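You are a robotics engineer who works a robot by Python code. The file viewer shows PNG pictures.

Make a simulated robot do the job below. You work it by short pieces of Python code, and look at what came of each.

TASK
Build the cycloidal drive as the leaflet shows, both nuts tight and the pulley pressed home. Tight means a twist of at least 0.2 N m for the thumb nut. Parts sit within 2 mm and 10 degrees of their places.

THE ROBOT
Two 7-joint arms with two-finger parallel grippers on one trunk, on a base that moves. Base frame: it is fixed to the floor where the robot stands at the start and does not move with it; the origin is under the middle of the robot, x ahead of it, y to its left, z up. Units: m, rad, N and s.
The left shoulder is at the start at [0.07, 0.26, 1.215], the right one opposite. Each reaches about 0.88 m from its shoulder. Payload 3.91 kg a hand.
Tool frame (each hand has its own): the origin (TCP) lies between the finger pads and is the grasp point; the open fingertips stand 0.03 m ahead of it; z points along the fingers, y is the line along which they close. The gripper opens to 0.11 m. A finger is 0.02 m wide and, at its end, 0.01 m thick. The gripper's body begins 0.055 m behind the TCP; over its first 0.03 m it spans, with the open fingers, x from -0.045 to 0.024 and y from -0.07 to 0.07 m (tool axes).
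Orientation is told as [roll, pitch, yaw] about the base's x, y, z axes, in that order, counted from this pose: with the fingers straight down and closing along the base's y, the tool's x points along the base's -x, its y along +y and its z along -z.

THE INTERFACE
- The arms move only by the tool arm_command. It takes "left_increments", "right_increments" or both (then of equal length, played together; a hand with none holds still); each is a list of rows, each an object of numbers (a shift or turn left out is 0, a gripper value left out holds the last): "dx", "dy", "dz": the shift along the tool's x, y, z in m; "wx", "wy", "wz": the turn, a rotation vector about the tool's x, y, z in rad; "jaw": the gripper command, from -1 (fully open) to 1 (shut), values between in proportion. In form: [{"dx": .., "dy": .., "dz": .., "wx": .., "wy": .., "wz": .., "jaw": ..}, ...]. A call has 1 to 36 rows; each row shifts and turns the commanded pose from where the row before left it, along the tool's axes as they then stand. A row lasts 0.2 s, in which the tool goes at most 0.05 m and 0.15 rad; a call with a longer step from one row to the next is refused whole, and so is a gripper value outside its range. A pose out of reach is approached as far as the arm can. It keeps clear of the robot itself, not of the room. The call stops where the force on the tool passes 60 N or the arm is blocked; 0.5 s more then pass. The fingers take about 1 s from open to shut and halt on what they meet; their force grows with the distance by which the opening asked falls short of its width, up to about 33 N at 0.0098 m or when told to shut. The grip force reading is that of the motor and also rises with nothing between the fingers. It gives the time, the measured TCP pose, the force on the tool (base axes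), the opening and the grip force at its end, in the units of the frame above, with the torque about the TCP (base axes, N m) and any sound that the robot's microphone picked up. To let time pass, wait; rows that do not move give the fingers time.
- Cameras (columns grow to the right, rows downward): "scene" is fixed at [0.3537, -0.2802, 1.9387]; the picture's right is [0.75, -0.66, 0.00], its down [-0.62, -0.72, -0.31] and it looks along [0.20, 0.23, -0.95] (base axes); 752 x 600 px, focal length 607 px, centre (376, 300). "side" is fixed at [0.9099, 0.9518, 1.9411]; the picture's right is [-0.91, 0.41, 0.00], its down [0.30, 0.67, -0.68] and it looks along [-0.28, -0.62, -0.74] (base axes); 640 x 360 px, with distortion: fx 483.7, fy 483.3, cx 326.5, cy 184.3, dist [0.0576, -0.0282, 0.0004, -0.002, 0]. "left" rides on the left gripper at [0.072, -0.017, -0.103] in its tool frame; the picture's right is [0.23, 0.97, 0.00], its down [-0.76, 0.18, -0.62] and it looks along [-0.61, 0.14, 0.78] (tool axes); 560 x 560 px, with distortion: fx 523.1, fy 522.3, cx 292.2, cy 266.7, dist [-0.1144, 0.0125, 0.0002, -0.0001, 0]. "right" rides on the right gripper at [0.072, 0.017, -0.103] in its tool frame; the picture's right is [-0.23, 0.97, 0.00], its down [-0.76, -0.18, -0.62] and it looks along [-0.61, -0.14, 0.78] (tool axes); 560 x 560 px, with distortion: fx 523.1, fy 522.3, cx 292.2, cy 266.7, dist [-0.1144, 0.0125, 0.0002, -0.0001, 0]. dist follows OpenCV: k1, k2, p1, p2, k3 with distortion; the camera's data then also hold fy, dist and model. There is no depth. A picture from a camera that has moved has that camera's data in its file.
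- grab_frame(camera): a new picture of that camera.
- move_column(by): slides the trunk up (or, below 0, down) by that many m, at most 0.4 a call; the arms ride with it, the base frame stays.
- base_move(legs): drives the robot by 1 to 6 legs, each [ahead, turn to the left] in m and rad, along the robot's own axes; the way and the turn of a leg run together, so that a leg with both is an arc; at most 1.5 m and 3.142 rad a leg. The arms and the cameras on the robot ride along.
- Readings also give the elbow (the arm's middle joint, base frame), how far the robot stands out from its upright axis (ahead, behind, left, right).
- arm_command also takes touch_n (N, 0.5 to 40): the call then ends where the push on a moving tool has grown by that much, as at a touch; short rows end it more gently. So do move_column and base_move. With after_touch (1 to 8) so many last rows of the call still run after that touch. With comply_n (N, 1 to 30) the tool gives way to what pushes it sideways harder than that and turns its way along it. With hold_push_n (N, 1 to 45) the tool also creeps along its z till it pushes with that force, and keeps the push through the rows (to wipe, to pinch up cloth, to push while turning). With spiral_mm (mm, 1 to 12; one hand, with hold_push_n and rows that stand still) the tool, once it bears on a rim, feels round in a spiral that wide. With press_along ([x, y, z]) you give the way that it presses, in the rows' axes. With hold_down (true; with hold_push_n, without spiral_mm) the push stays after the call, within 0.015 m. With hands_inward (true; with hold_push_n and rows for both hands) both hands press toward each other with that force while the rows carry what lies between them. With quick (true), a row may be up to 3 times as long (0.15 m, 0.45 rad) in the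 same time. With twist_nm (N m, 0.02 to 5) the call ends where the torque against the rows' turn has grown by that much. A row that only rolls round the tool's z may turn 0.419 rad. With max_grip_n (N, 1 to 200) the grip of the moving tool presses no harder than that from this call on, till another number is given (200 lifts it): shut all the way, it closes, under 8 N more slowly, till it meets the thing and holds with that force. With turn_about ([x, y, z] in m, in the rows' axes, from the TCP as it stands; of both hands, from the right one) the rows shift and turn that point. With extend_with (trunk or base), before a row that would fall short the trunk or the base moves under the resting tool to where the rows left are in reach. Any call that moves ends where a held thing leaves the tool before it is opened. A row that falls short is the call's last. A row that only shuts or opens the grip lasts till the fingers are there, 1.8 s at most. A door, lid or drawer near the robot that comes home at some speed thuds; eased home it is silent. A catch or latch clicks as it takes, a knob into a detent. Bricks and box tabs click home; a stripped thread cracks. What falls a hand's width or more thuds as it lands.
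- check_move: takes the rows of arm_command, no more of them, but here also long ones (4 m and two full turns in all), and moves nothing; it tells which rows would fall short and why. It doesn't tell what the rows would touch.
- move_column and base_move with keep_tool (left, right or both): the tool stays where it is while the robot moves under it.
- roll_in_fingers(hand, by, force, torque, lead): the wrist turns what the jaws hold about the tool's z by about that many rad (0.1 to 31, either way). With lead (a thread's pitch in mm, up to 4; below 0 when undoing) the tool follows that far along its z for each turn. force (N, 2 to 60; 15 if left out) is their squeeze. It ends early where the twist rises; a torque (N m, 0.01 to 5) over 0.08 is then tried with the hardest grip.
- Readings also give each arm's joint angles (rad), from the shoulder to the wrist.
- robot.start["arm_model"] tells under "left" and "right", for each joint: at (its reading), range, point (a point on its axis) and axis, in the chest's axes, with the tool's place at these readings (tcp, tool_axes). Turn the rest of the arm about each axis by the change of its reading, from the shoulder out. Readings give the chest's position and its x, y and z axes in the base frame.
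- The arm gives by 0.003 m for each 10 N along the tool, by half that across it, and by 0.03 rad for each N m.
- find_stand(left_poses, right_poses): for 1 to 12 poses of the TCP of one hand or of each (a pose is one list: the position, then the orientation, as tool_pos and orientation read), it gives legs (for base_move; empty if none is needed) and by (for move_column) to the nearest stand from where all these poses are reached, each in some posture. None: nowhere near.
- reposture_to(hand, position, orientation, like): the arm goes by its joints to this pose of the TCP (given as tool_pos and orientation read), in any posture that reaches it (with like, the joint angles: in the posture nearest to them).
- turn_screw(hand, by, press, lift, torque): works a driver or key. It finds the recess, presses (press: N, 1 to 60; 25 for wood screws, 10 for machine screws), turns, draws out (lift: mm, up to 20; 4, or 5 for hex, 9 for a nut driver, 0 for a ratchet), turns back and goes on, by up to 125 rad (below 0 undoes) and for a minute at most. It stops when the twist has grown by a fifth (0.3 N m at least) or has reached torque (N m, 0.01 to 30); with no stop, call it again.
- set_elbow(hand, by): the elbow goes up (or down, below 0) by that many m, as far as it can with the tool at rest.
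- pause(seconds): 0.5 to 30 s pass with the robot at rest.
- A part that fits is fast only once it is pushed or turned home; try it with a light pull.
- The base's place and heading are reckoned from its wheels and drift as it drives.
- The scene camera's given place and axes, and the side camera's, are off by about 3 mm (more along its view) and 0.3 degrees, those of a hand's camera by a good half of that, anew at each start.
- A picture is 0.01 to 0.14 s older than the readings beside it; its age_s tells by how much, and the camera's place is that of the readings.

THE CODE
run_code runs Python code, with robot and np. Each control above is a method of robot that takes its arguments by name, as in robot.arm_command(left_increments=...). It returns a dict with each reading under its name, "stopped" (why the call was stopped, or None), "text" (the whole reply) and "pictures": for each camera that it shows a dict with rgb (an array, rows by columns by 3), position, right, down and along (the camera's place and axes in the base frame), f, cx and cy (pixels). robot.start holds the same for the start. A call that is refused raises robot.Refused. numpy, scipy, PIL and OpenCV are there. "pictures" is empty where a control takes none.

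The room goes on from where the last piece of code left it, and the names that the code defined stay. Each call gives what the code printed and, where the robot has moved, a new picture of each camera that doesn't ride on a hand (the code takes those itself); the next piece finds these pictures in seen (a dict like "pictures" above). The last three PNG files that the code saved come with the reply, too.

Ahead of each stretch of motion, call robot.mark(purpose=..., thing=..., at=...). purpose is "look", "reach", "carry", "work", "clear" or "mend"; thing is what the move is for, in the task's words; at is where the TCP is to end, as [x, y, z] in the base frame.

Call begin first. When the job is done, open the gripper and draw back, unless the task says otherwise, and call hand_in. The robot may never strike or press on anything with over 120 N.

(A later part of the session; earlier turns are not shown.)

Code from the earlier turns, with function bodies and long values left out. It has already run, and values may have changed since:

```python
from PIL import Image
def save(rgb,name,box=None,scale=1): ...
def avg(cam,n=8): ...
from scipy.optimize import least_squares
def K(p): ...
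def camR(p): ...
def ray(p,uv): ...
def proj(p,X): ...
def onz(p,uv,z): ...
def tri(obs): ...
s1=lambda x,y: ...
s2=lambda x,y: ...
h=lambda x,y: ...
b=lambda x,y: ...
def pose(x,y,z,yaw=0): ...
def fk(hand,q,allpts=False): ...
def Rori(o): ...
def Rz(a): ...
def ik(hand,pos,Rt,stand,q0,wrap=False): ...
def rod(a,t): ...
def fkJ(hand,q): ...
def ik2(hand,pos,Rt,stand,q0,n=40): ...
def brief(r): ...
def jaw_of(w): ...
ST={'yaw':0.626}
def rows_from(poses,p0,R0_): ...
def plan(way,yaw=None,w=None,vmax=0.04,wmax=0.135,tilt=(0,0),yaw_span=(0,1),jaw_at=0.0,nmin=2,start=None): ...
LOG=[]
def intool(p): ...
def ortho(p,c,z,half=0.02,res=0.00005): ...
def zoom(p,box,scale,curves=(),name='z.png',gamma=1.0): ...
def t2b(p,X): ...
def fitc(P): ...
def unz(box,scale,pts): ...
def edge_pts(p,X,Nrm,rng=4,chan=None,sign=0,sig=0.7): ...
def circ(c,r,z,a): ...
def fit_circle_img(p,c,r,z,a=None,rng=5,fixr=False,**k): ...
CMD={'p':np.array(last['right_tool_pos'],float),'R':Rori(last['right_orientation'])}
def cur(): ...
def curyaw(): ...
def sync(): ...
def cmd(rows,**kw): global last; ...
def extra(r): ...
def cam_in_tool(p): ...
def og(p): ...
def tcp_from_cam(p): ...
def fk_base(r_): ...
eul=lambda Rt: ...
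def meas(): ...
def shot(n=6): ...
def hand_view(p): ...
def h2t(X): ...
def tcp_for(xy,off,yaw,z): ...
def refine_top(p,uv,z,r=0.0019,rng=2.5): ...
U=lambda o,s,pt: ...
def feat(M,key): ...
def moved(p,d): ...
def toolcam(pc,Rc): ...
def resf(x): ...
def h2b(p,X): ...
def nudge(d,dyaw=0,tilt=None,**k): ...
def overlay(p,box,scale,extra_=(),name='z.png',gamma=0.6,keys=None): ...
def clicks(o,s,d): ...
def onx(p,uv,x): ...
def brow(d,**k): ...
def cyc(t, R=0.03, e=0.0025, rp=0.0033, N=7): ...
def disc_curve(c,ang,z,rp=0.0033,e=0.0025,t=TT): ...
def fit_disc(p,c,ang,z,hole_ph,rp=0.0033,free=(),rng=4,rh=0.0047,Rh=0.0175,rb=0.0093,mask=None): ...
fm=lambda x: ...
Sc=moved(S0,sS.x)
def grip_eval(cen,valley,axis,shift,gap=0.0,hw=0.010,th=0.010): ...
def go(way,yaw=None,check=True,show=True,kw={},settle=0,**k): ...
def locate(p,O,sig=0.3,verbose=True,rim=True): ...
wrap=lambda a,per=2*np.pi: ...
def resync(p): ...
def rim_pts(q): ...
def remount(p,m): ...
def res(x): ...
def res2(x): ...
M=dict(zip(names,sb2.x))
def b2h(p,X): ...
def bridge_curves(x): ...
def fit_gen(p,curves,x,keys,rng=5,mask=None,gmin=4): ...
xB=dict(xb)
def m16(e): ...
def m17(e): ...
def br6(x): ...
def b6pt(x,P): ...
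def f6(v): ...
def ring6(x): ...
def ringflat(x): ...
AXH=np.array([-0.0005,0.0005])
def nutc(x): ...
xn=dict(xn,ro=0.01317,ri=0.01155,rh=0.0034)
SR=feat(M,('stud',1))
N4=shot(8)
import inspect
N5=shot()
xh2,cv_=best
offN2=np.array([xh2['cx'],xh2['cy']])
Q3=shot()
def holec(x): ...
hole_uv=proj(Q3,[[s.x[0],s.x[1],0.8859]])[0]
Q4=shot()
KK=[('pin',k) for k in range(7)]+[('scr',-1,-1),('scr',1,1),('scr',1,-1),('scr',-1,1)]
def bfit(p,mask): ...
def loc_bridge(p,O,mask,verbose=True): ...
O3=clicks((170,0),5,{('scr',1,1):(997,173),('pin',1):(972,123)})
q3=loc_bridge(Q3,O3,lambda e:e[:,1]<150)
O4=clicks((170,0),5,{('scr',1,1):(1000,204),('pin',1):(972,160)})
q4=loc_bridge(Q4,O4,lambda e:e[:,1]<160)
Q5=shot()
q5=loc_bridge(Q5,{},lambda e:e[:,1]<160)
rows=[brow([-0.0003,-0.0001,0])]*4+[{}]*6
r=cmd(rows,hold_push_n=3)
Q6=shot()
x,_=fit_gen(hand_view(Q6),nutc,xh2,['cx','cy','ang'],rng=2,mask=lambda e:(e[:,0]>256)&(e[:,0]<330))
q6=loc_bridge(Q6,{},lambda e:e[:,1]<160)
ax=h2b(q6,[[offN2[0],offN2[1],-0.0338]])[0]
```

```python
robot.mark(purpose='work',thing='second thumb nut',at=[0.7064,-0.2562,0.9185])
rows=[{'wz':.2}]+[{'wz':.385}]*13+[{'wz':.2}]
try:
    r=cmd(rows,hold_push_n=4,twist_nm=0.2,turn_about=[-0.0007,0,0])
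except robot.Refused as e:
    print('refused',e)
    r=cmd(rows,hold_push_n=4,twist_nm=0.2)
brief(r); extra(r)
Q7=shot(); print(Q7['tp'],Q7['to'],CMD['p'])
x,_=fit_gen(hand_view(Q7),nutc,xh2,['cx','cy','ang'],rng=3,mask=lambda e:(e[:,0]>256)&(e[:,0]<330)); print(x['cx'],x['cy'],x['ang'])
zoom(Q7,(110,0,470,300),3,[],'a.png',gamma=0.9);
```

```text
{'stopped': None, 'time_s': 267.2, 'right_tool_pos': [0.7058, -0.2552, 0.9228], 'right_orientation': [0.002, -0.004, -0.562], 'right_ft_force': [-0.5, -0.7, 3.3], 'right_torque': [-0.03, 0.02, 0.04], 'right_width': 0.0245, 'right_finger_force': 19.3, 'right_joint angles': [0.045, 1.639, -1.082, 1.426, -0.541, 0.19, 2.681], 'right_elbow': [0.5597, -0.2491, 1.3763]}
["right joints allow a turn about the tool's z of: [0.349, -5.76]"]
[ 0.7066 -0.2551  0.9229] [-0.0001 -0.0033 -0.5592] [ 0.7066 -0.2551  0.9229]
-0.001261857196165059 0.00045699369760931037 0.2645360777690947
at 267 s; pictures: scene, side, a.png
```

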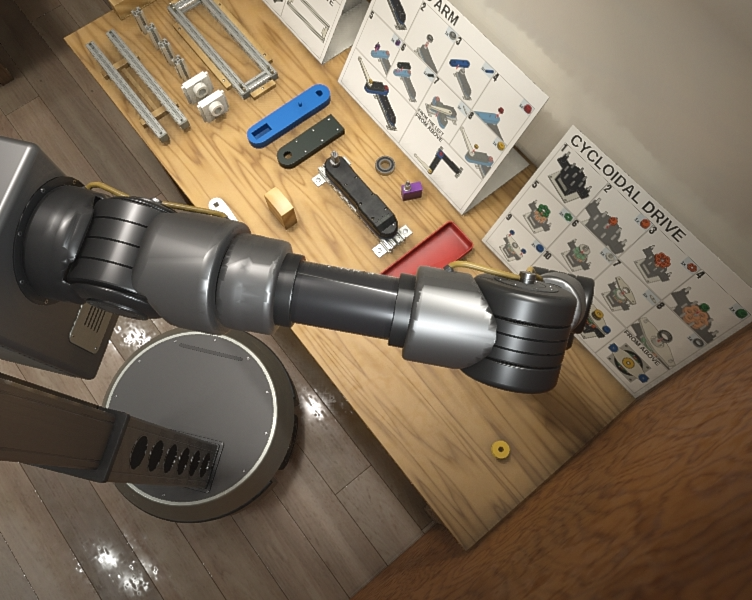

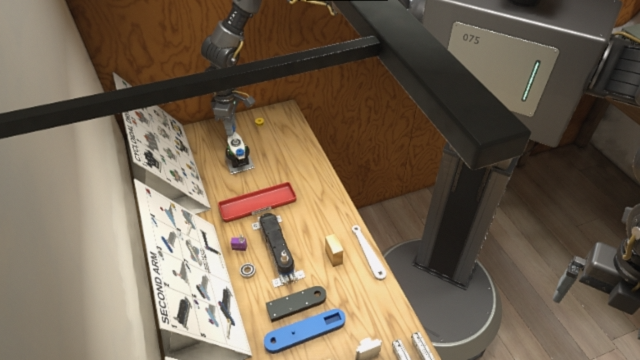

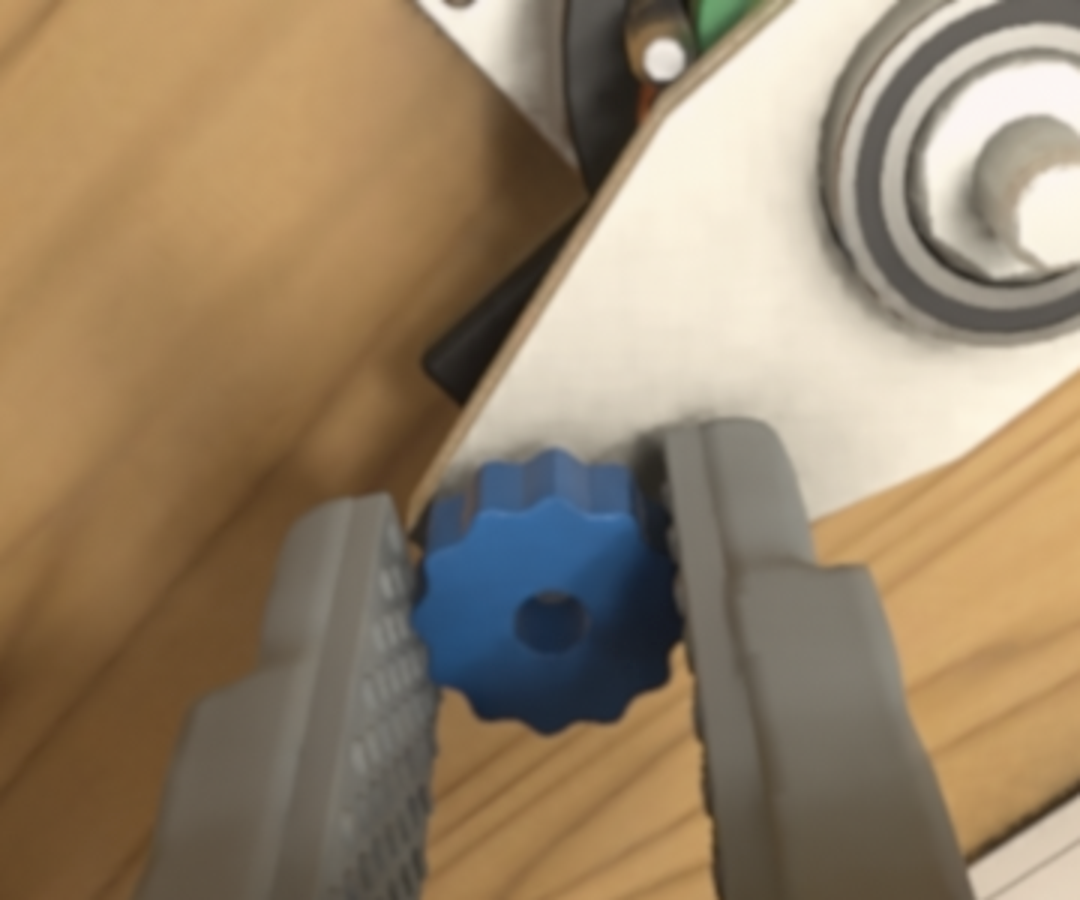

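```python
robot.mark(purpose='work',thing='second thumb nut',at=[0.7064,-0.2562,0.9185])
for i in range(2):
    r=robot.roll_in_fingers(hand='right',by=24 if i==0 else 10,force=15,torque=0.35,lead=1.0); last=r; LOG.append(r)
    brief(r); extra(r)
    if r['stopped']: break
Q8=shot(); print(Q8['tp'],Q8['to']); save(Q8['rgb'],'a.png')
```

```text
{'stopped': None, 'time_s': 333.4, 'right_tool_pos': [0.7065, -0.2568, 0.9175], 'right_orientation': [-0.006, -0.003, -0.569], 'right_ft_force': [0.3, 0.0, 0.1], 'right_torque': [0.02, 0.01, -0.01], 'right_width': 0.0386, 'right_finger_force': 0.1, 'right_joint angles': [0.016, 1.628, -1.045, 1.415, -0.555, 0.185, 2.684], 'right_elbow': [0.5609, -0.2442, 1.3727]}
['fingers rolled: 18.85', 'strokes: 7']
{'stopped': 'the twist at the wrist rose to the torque asked for', 'time_s': 381.7, 'right_tool_pos': [0.7072, -0.2569, 0.9164], 'right_orientation': [-0.005, 0.007, -0.362], 'right_ft_force': [-0.1, 0.1, -0.6], 'right_torque': [-0.01, 0.02, 0.03], 'right_width': 0.0384, 'right_finger_force': 0.1, 'right_joint angles': [-0.012, 1.618, -1.011, 1.396, -0.567, 0.197, 2.466], 'right_elbow': [0.5592, -0.2467, 1.367]}
['fingers rolled: 9.18', 'strokes: 5', 'stopped: the twist at the wrist rose to the torque asked for']
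[ 0.7069 -0.2561  0.9158] [-0.0046  0.0087 -0.3609]
at 382 s; pictures: scene, side, a.png
```

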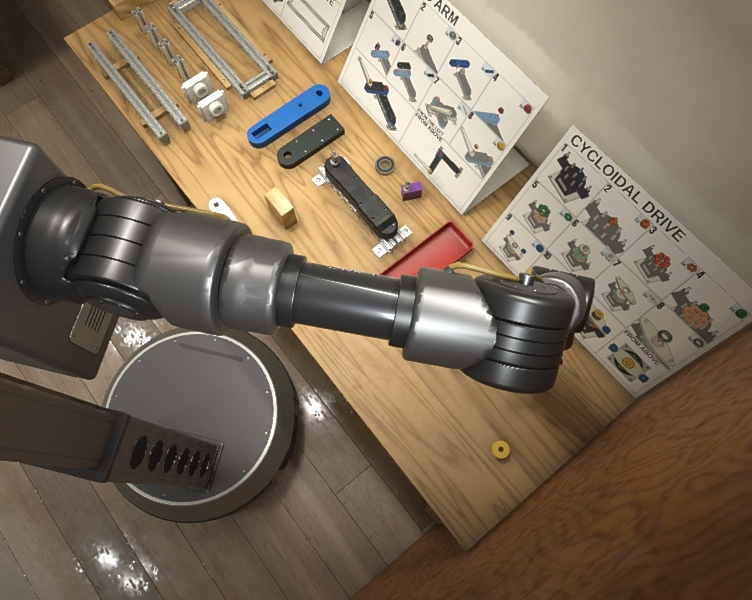

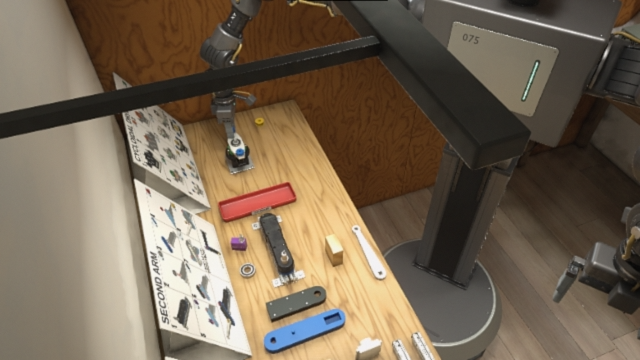

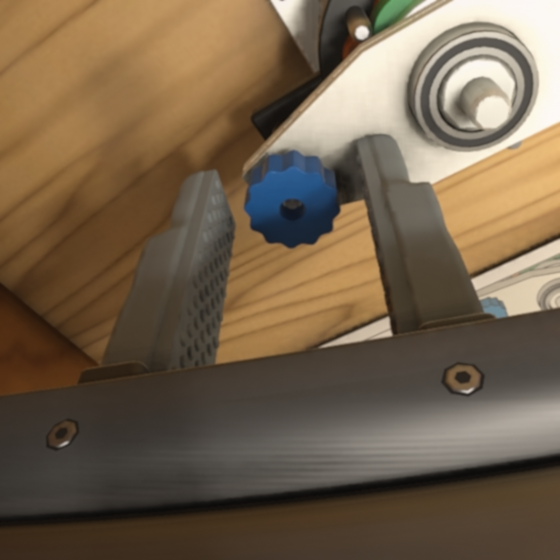

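```python
ims=[]
for nm,p in (('N4',N4),('N5',N5),('Q8',Q8)):
    hv=hand_view(p); c0=onz(hv,[[292,204]],-0.0175)[0]; best=None
    for a in np.radians([0,7,15,22]):
        x,cv_=fit_gen(hv,nutc,dict(xn,cx=c0[0],cy=c0[1],z=-0.0175,ang=a),['cx','cy','ang'],rng=4)
        if best is None or x['med']<best[0]['med']: best=(x,cv_)
    x,cv_=fit_gen(hv,nutc,best[0],['cx','cy','ang','z'],rng=2)
    print(nm,{k:round(float(v),5) for k,v in x.items()})
    c=proj(hv,[[x['cx'],x['cy'],x['z']]])[0]; b=(int(c[0])-20,int(c[1])-20,int(c[0])+20,int(c[1])+20)
    cur_=[proj(hv,circ([x['cx'],x['cy']],0.0024,x['z']-d,np.arange(0,6.28,.3))[0]) for d in (0.004,0.006)]
    ims.append(zoom(p,b,10,cur_,None,gamma=0.55))
Image.fromarray(np.hstack(ims)).save('a.png')
q8=loc_bridge(Q8,{},lambda e:(e[:,1]<150)&((e[:,0]>440)|(e[:,1]<120)))
zoom(q8,(200,0,560,270),3,[proj(q8,bridge_curves(xB)[0]),proj(q8,[feat(M,k) for k in KK])],'b.png',gamma=0.9);
print(h2b(q8,[[x['cx'],x['cy'],x['z']]]))
```

```text
N4 {'cx': 0.00057, 'cy': 0.00058, 'z': -0.01789, 'ang': -0.02216, 'ro': 0.01317, 'ri': 0.01155, 'rh': 0.0034, 'med': 0.00013}
N5 {'cx': 0.00156, 'cy': -0.00023, 'z': -0.01413, 'ang': -0.1798, 'ro': 0.01317, 'ri': 0.01155, 'rh': 0.0034, 'med': 0.00018}
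Q8 {'cx': 5e-05, 'cy': 0.00058, 'z': -0.01541, 'ang': 0.26004, 'ro': 0.01317, 'ri': 0.01155, 'rh': 0.0034, 'med': 0.00013}
d [ 0.32  0.5  -0.02 -0.03 -0.01  0.36] n 23 med 0.007799238832594575 pts [] tcp [ 707.26 -255.6   915.82]
[[ 0.7069 -0.2561  0.9004]]
at 382 s; pictures: a.png, b.png
```

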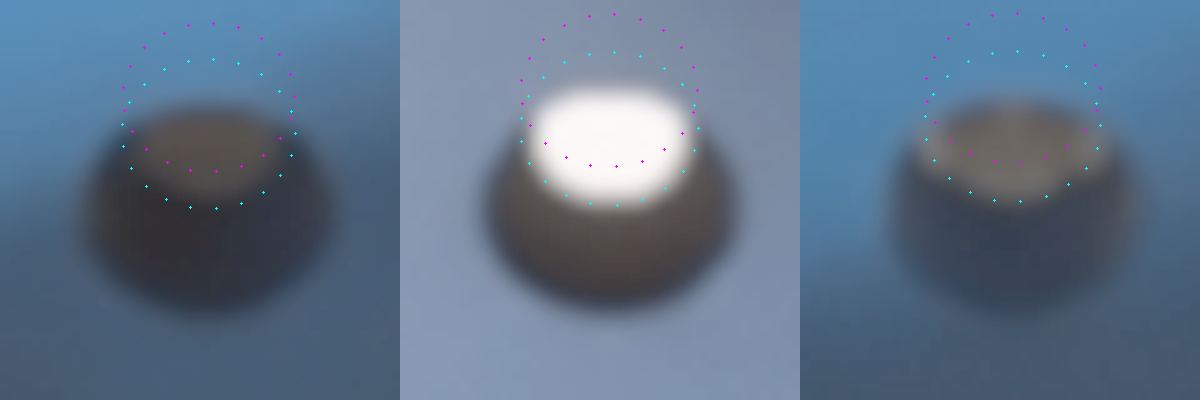

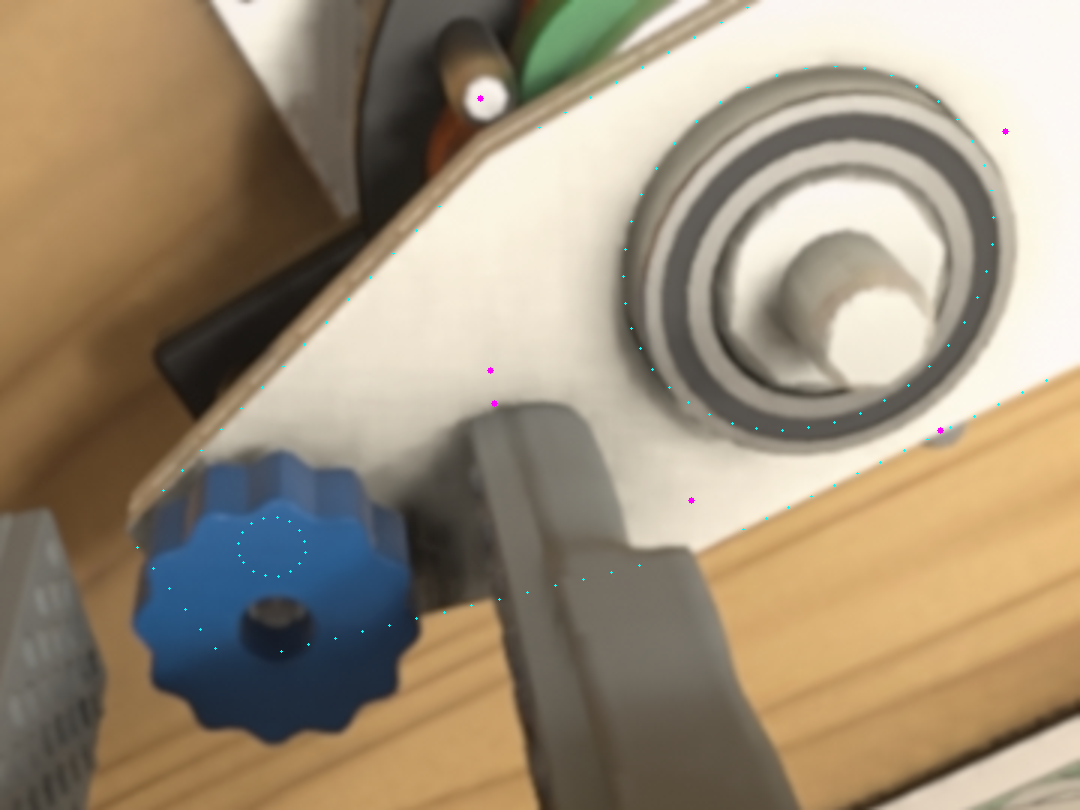

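```python
sync(); ST['yaw']=-0.361-2*np.pi
robot.mark(purpose='work',thing='second thumb nut',at=[0.7069,-0.2561,0.9195])
r=cmd([brow([0,0,0.002]),brow([0,0,0.0017]),{'jaw':1.0}],max_grip_n=200); brief(r)
r=cmd([{'wz':0.015}]*26,twist_nm=0.25); brief(r); extra(r)
Q9=shot(); print(Q9['tp'],Q9['to']); save(Q9['rgb'],'a.png')
```

```text
{'stopped': None, 'time_s': 382.8, 'right_tool_pos': [0.7073, -0.2556, 0.9203], 'right_orientation': [-0.005, 0.007, -0.362], 'right_ft_force': [-0.4, 0.0, -0.4], 'right_torque': [-0.11, -0.12, -0.02], 'right_width': 0.0244, 'right_finger_force': 33.1, 'right_joint angles': [-0.014, 1.63, -1.014, 1.41, -0.562, 0.199, 2.473], 'right_elbow': [0.5619, -0.2432, 1.3744]}
{'stopped': 'stopped in row 3 (right hand): the torque grew by the amount asked; the commanded pose is now the measured one', 'time_s': 383.8, 'right_tool_pos': [0.7073, -0.2556, 0.9203], 'right_orientation': [-0.005, 0.008, -0.371], 'right_ft_force': [-0.2, -0.1, 0.1], 'right_torque': [0.03, 0.03, -0.13], 'right_width': 0.0244, 'right_finger_force': 32.3, 'right_joint angles': [-0.012, 1.63, -1.016, 1.408, -0.56, 0.201, 2.482], 'right_elbow': [0.5619, -0.2432, 1.3744]}
["right joints allow a turn about the tool's z of: [0.524, -5.76]", 'stopped in row 3 (right hand): the torque grew by the amount asked; the commanded pose is now the measured one']
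[ 0.7064 -0.2565  0.9199] [-0.005   0.0065 -0.3695]
at 384 s; pictures: scene, side, a.png
```

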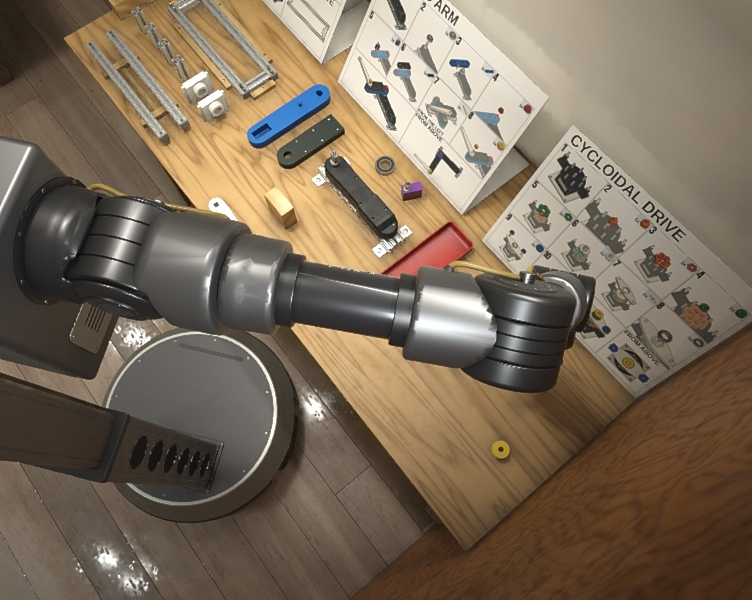

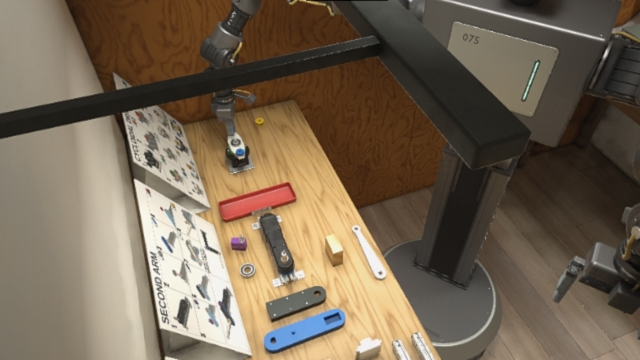

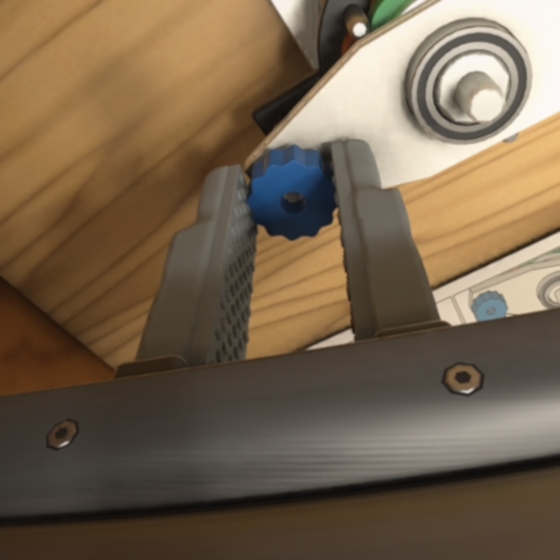

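```python
a=zoom(q3,(60,235,140,315),10,[],None,gamma=1.0)
Image.fromarray(a).save('a.png')
S_=avg('scene',8)
zoom(S_,(470,420,530,480),12,[],'b.png')
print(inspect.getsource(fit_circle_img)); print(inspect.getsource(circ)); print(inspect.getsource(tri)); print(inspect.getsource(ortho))
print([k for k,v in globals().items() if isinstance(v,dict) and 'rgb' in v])
```

```text
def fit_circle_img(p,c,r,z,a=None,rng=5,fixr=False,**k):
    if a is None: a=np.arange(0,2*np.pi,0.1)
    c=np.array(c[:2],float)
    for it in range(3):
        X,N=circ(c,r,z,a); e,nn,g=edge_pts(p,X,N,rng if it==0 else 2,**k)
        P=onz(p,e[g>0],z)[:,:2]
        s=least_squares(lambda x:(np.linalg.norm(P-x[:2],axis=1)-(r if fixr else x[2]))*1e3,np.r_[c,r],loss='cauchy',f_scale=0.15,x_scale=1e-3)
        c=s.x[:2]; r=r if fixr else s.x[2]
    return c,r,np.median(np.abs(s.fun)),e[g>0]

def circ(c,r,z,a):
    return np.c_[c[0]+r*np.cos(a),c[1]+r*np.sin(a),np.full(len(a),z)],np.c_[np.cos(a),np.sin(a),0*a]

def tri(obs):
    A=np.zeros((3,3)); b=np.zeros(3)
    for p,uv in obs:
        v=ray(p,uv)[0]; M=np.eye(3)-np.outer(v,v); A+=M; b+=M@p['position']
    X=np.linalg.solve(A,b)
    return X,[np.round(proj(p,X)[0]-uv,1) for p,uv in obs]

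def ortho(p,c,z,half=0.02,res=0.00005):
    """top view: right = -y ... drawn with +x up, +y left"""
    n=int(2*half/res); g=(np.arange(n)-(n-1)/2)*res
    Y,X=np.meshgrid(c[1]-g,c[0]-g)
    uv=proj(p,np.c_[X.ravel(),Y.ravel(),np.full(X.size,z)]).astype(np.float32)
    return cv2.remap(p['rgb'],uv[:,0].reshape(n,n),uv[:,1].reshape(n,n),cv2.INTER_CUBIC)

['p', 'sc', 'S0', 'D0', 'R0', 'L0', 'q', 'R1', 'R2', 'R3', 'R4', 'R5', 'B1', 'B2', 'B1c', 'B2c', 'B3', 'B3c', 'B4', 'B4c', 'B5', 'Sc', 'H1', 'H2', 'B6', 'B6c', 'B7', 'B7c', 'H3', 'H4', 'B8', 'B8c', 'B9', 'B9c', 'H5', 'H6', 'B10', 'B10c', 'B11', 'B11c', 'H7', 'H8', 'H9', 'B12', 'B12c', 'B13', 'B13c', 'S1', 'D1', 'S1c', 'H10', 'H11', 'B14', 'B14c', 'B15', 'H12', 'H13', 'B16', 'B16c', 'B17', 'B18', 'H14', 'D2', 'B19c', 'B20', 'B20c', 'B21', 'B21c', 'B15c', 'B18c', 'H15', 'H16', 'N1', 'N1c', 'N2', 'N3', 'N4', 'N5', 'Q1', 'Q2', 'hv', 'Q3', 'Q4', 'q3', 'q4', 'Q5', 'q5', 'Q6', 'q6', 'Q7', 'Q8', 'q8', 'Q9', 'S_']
at 384 s; pictures: a.png, b.png
```

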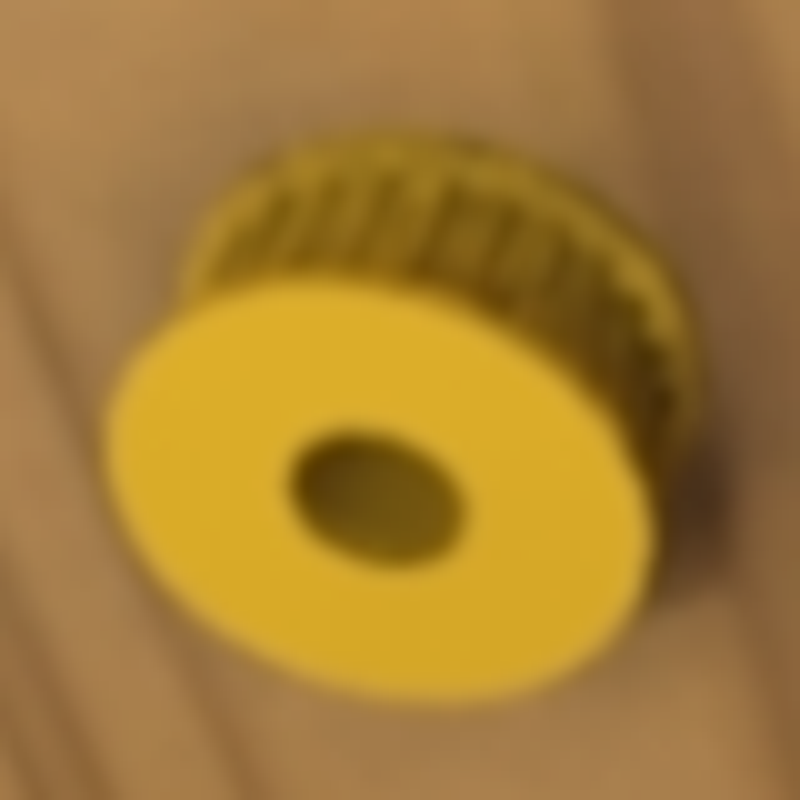

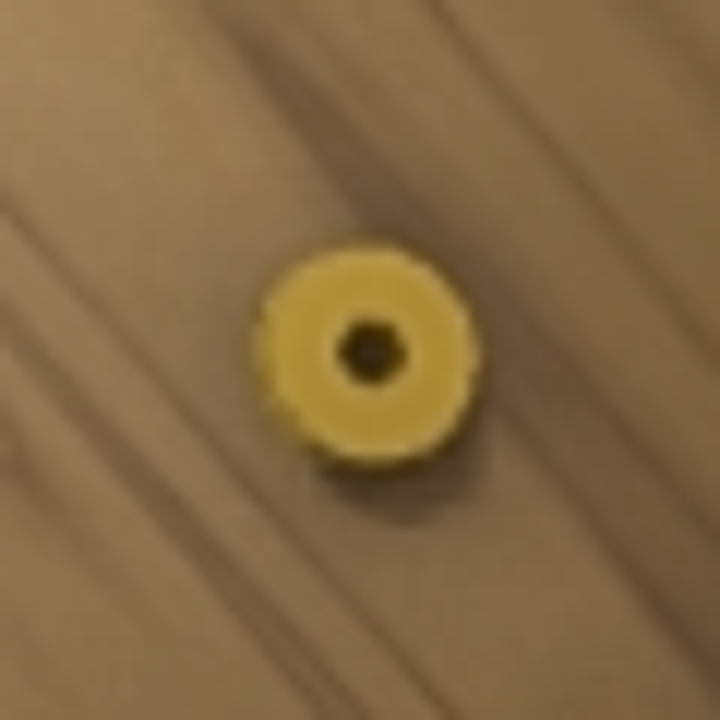

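```python
X,res=tri([(q3,U((60,235),10,(377,498))),(Sc,U((470,420),12,(371,353)))]); print(X,res)
for z in (0.814,0.816,0.818):
    c0=onz(q3,[U((60,235),10,(377,498))],z)[0]
    c,rr,med,e=fit_circle_img(q3,c0,0.0165,z,rng=3); ch,rh,medh,eh=fit_circle_img(q3,c0,0.005,z,rng=2)
    print(z,c,rr,med,ch,rh,medh)
    # bottom flange near edge
    b=onz(q3,[U((60,235),10,v) for v in [(300,148),(400,130),(520,160),(630,232),(690,320)]],0.8005)[:,:2]
    print('  bottom r',np.linalg.norm(b-c,axis=1))
zoom(S_,(490,120,752,410),4,[],'b.png');
zoom(Sc,(490,220,680,410),6,[],'a.png');
```

```text
[ 0.5844 -0.3602  0.8155] [array([-0.4, -0.3]), array([0.1, 0. ])]
0.814 [ 0.5838 -0.3616] 0.015763509972535745 0.09124912191615583 [ 0.5837 -0.3618] 0.005016916612431078 0.00808182521258062
  bottom r [0.016  0.0164 0.0162 0.016  0.0157]
0.816 [ 0.5849 -0.36  ] 0.01562511040344148 0.08937947635492827 [ 0.5848 -0.3602] 0.004973644864922074 0.008232145614249335
  bottom r [0.0147 0.0147 0.0142 0.0142 0.0146]
0.818 [ 0.5861 -0.3584] 0.015484042185961434 0.09155265997354278 [ 0.5859 -0.3586] 0.004924370871975621 0.006826466056897643
  bottom r [0.0137 0.013  0.0123 0.0126 0.0136]
at 384 s; pictures: b.png, a.png
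```

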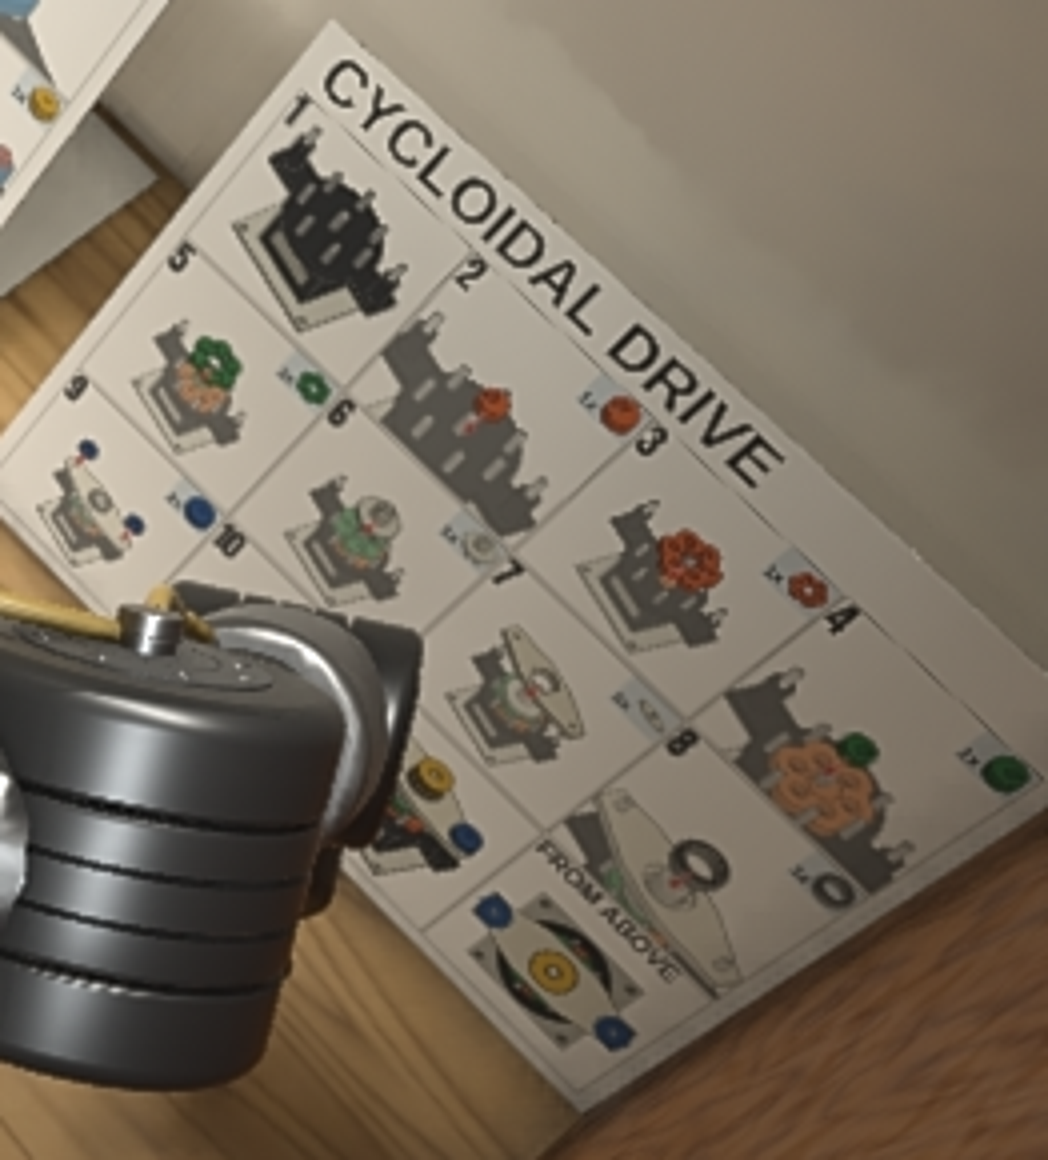

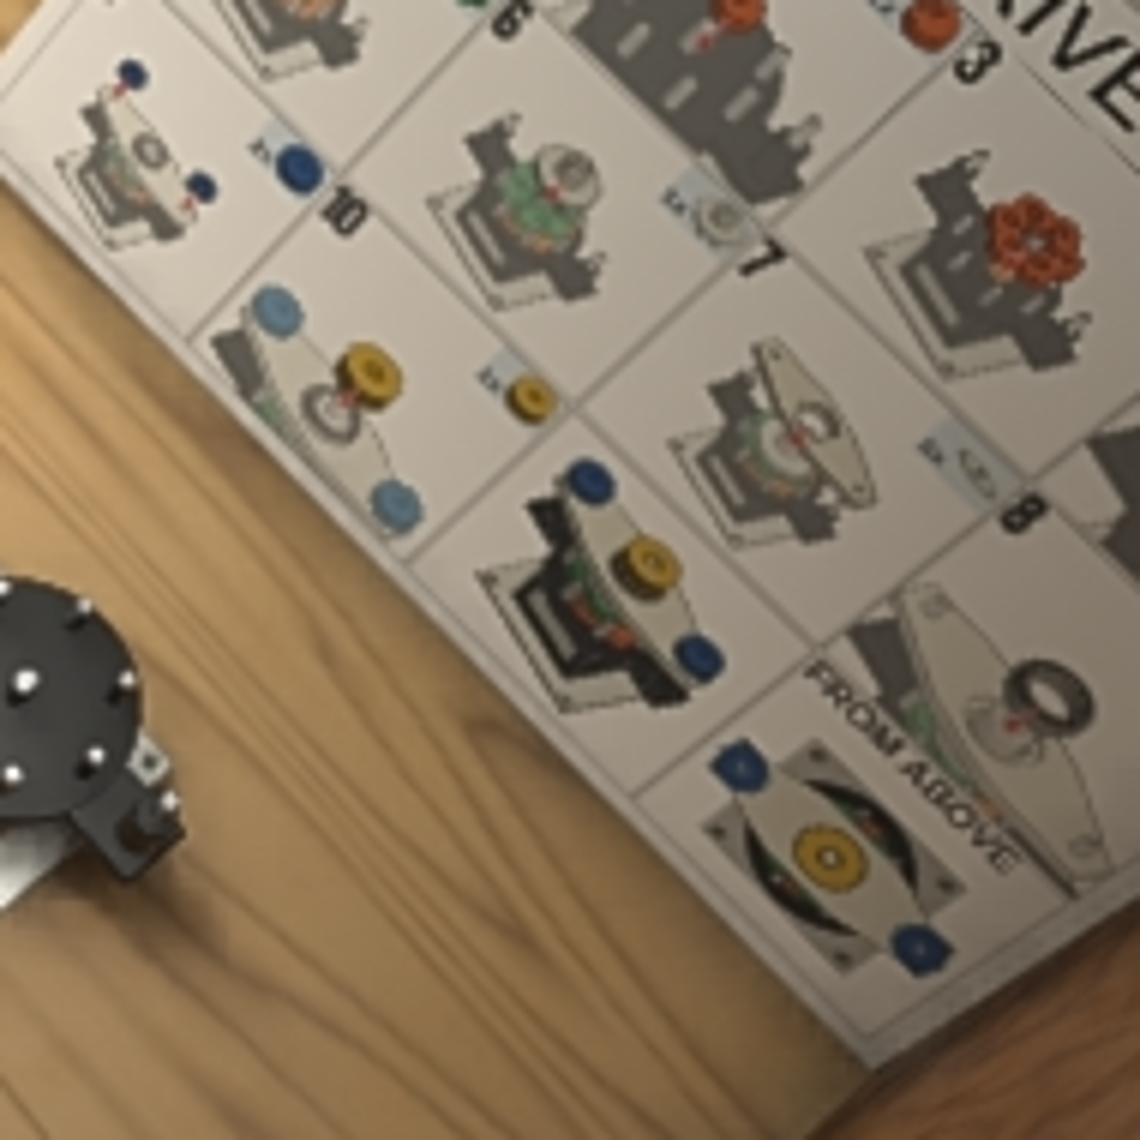

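```python
print(onz(q3,[[5,372],[50,372],[100,372]],0.800))
print(onz(Sc,[[470,548],[520,500],[580,447],[632,399]],0.800))
# wall/floor line and the wall's edges in the side picture
D3=avg('side',4)
zoom(D3,(150,0,400,200),4,[proj(D3,[[x,-0.46,z] for x in np.arange(0.3,1.0,0.05) for z in (0.8,)])],'a.png',gamma=0.7)
zoom(S_,(330,380,700,600),3,[proj(Sc,[[x,-0.46,0.8] for x in np.arange(0.3,1.0,0.03)]),proj(Sc,[[x,-0.46,0.0] for x in np.arange(0.0,1.0,0.03)])],'b.png',gamma=0.6);
```

```text
[[ 0.4775 -0.4481  0.8   ]
 [ 0.5126 -0.4503  0.8   ]
 [ 0.5501 -0.4528  0.8   ]]
[[ 0.4296 -0.4472  0.8   ]
 [ 0.5518 -0.4474  0.8   ]
 [ 0.7002 -0.4535  0.8   ]
 [ 0.8381 -0.4564  0.8   ]]
at 384 s; pictures: a.png, b.png
```

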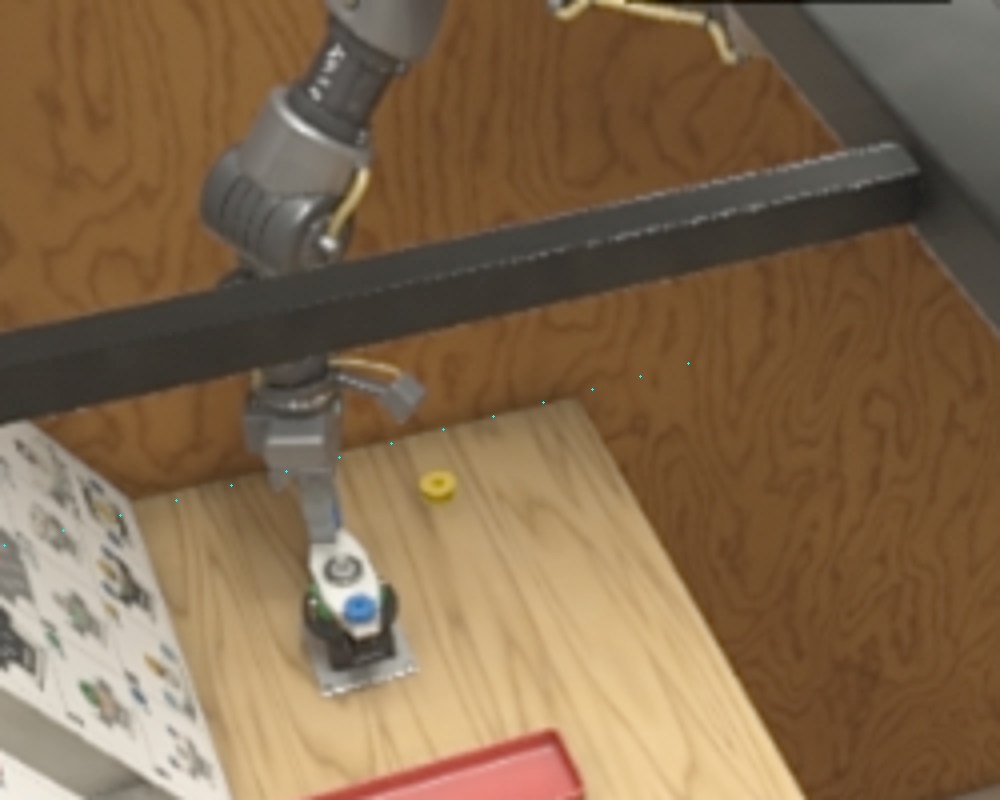

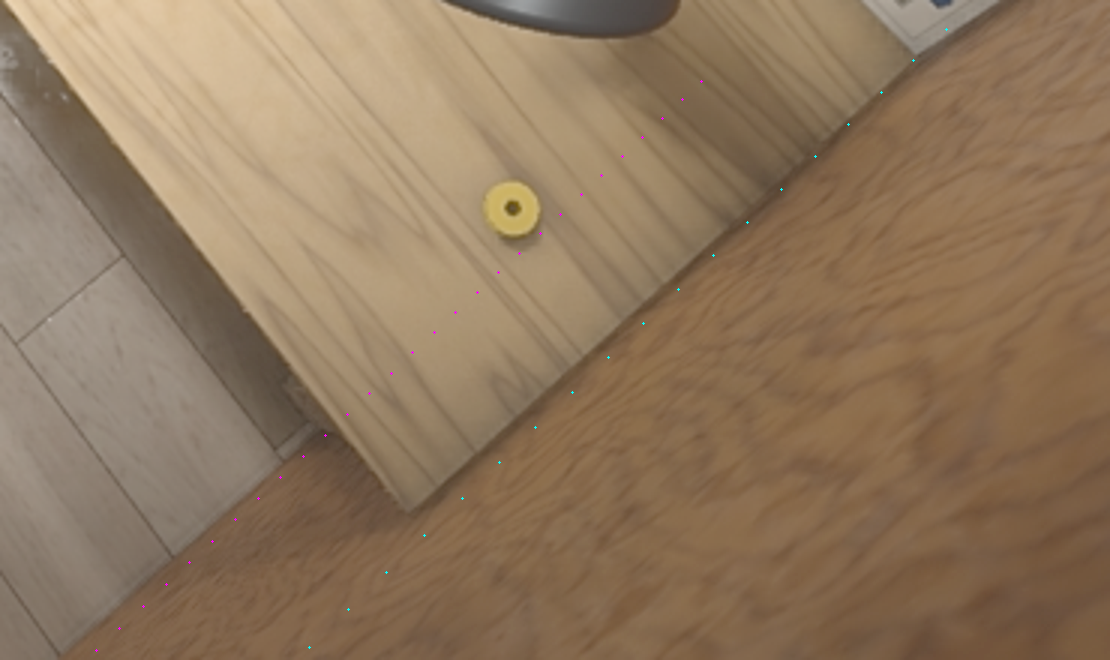

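```python
for z in (0.93,0.96,0.99):
    P=onz(Sc,[[431,472],[437,443]],z)[:,:2]-[0.4955,-0.3385]; print('Q1',z,np.round(P@Rz(-2.621+np.pi)[:2,:2],4))
for z in (0.89,0.92,0.95):
    P=onz(Sc,[[431,484],[431,456]],z)[:,:2]-[0.4960,-0.339]; print('Q2',z,np.round(P@Rz(-2.297+np.pi)[:2,:2],4))
tp=Q9['tp']; Rm=Rori(Q9['to'])
def box(x0,x1,y0,y1,z0,z1):
    V=[]
    for t in np.linspace(0,1,8):
        for y in (y0,y1):
            for z in (z0,z1): V.append([x0+(x1-x0)*t,y,z])
        for x in (x0,x1):
            for z in (z0,z1): V.append([x,y0+(y1-y0)*t,z])
    return tp+np.array(V)@Rm.T
zoom(D3,(190,50,290,170),9,[proj(D3,box(-0.045,0.024,-0.07,0.07,-0.055,-0.085))],'a.png',gamma=0.7)
zoom(D3,(500,180,640,360),6,[],'b.png',gamma=0.6);
```

```text
Q1 0.93 [[-0.0207  0.0512]
 [ 0.0257  0.056 ]]
Q1 0.96 [[-0.0226  0.0534]
 [ 0.0224  0.058 ]]
Q1 0.99 [[-0.0245  0.0556]
 [ 0.0191  0.0601]]
Q2 0.89 [[-0.021   0.0525]
 [ 0.024   0.052 ]]
Q2 0.92 [[-0.0215  0.0552]
 [ 0.0222  0.0547]]
Q2 0.95 [[-0.022   0.0578]
 [ 0.0203  0.0574]]
at 384 s; pictures: a.png, b.png
```

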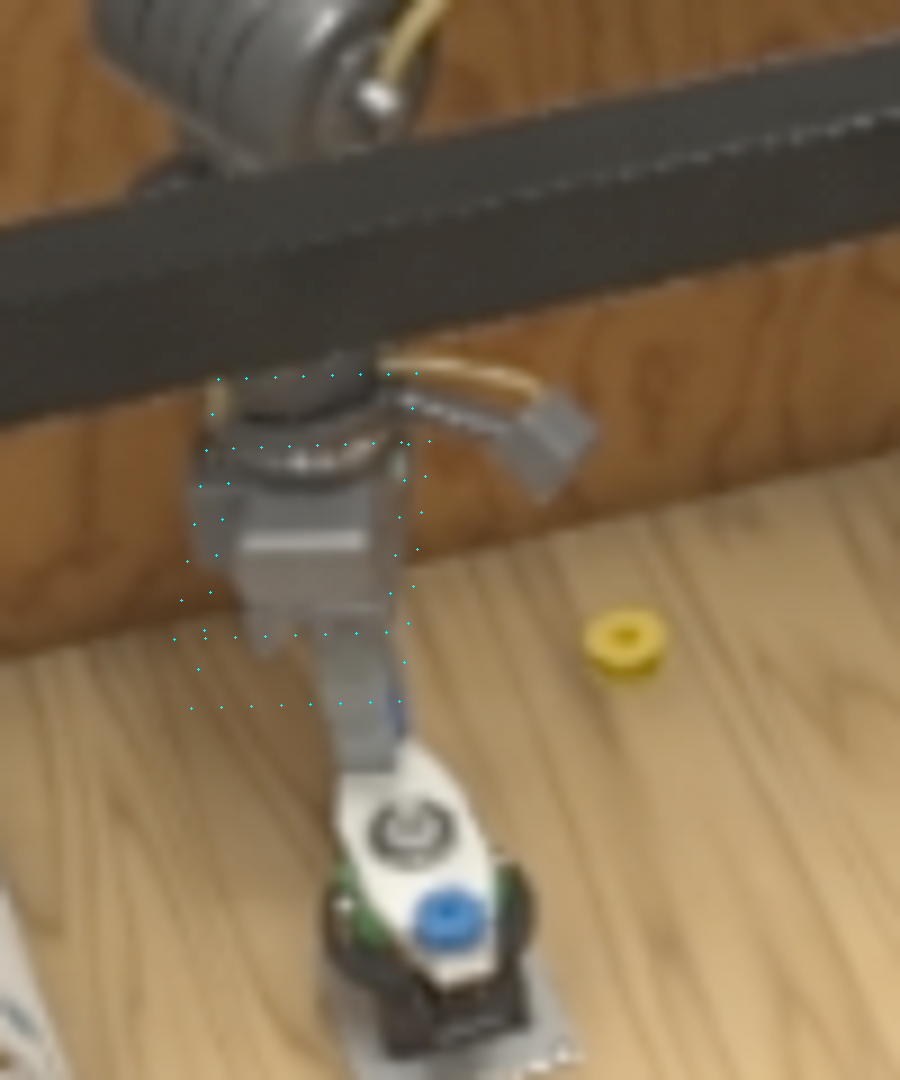

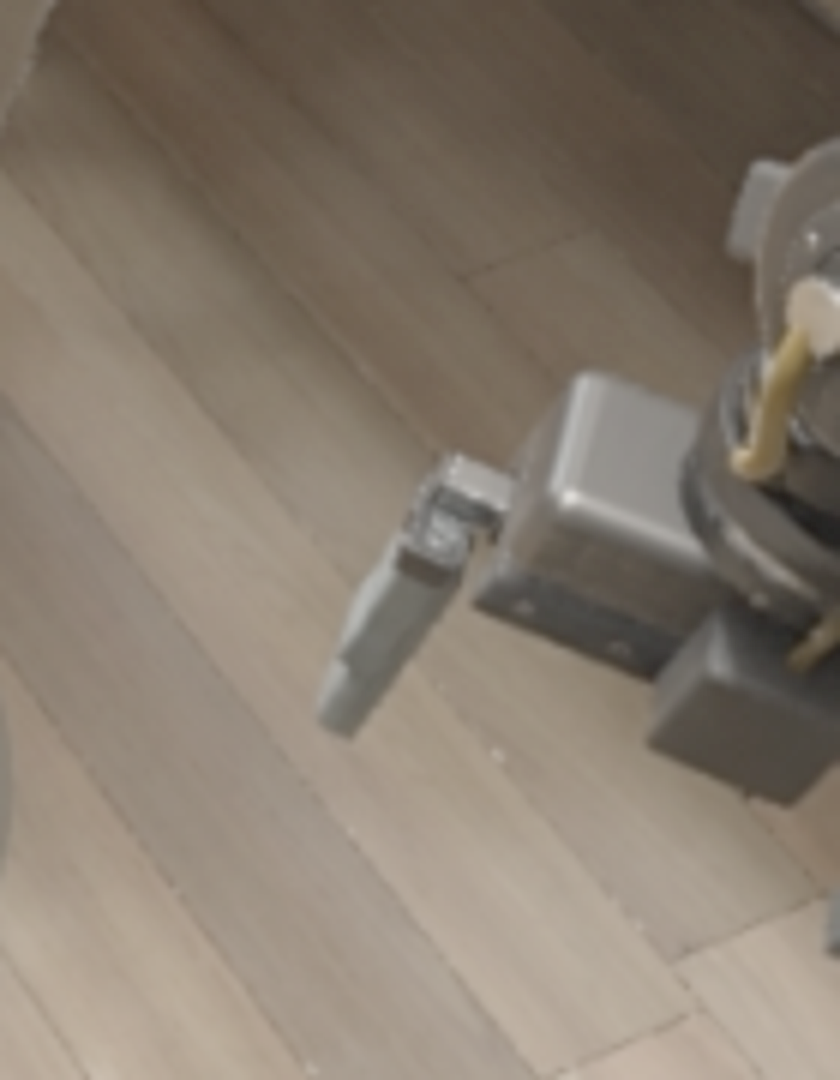

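```python
ST['yaw']=-0.37-2*np.pi
robot.mark(purpose='clear',thing='second thumb nut',at=[0.7064,-0.2565,0.94])
r=cmd([{'jaw':jaw_of(0.046)}]); brief(r)
assert r['right_width']>0.04 and r['right_finger_force']<2
PUL=np.array([0.5843,-0.3607])
yw=-2*np.pi
tgt=tcp_for(PUL,AXH,yw,0.872)
robot.mark(purpose='reach',thing='pulley',at=tgt.tolist())
p0=CMD['p'].copy()
way=[[p0[0],p0[1],0.936],[p0[0]-0.010,p0[1]-0.008,0.949],[0.645,-0.31,0.94],[tgt[0]+0.008,tgt[1]+0.007,0.895],tgt]
r=go(way,yw,yaw_span=(0.12,0.8),settle=3,vmax=0.03)
P1=shot(); print(P1['tp'],P1['to']); save(P1['rgb'],'a.png')
print(proj(P1,[[PUL[0],PUL[1],0.8145]]))
```

```text
{'stopped': None, 'time_s': 384.4, 'right_tool_pos': [0.7076, -0.2557, 0.9201], 'right_orientation': [-0.004, 0.007, -0.362], 'right_ft_force': [0.3, 0.2, 0.8], 'right_torque': [-0.01, -0.02, -0.02], 'right_width': 0.0461, 'right_finger_force': 0.0, 'right_joint angles': [-0.014, 1.63, -1.014, 1.408, -0.56, 0.201, 2.473], 'right_elbow': [0.5625, -0.2453, 1.3724]}
{'stopped': None, 'time_s': 387.0, 'right_tool_pos': [0.5858, -0.3616, 0.8714], 'right_orientation': [0.002, 0.003, 0.005], 'right_ft_force': [-1.0, -0.4, 0.3], 'right_torque': [-0.02, 0.0, -0.01], 'right_width': 0.0461, 'right_finger_force': 0.0, 'right_joint angles': [-0.171, 1.585, -1.529, 1.332, 0.131, 0.251, 2.227], 'right_elbow': [0.5437, -0.2605, 1.3544]}
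err mm [ 2.  -1.4 -0.6] rows 13
[ 0.5852 -0.3604  0.8703] [-0.0005  0.0034  0.0048]
[[292.3137 141.525 ]]
at 387 s; pictures: scene, side, a.png
```

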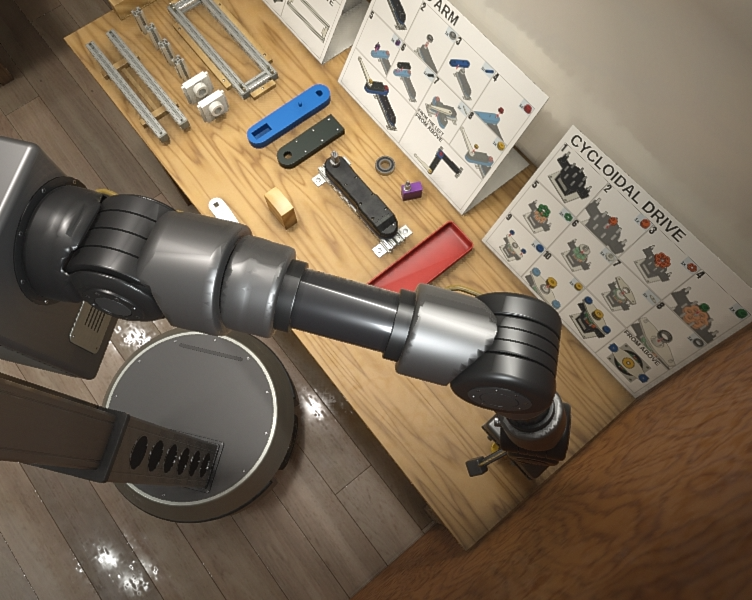

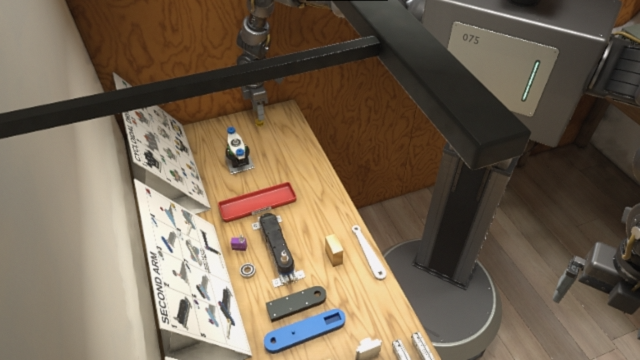

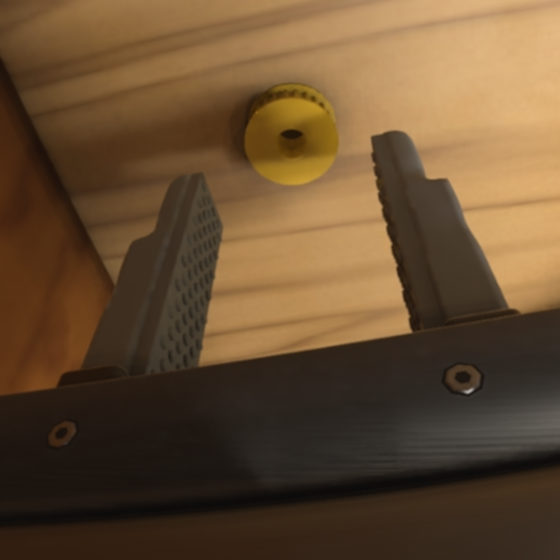

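```python
for z in (0.813,0.814,0.815):
    c,rr,med,e=fit_circle_img(P1,PUL,0.0158,z,rng=3); 
    a=np.radians(np.arange(110,251,6))
    cb,rb,medb,eb=fit_circle_img(P1,c,0.0158,0.800,a=a,rng=3,fixr=True)
    print(z,c,rr,med,'bottom',cb,medb)
c,rr,med,e=fit_circle_img(P1,PUL,0.0158,0.814,rng=3)
a=np.arange(0,6.28,.1)
zoom(P1,(230,70,355,195),8,[proj(P1,circ(c,rr,0.814,a)[0]),proj(P1,circ(c,0.005,0.814,a[::3])[0]),proj(P1,circ(c,rr,0.800,a)[0])],'a.png',gamma=0.6);
print(CMD['p'],P1['tp'],P1['rd'])
```

```text
0.813 [ 0.5854 -0.3614] 0.01569060271789625 0.049730956372668125 bottom [ 0.585 -0.361] 0.08021304018424047
0.814 [ 0.585  -0.3613] 0.015592375480353684 0.048227051859108666 bottom [ 0.585 -0.361] 0.07707669495883585
0.815 [ 0.5845 -0.3612] 0.015496647502396559 0.04957841070145179 bottom [ 0.585  -0.3615] 0.16295171636698108
[ 0.5838 -0.3602  0.872 ] [ 0.5852 -0.3604  0.8703] [ 0.5858 -0.3616  0.8714]
at 387 s; pictures: a.png
```

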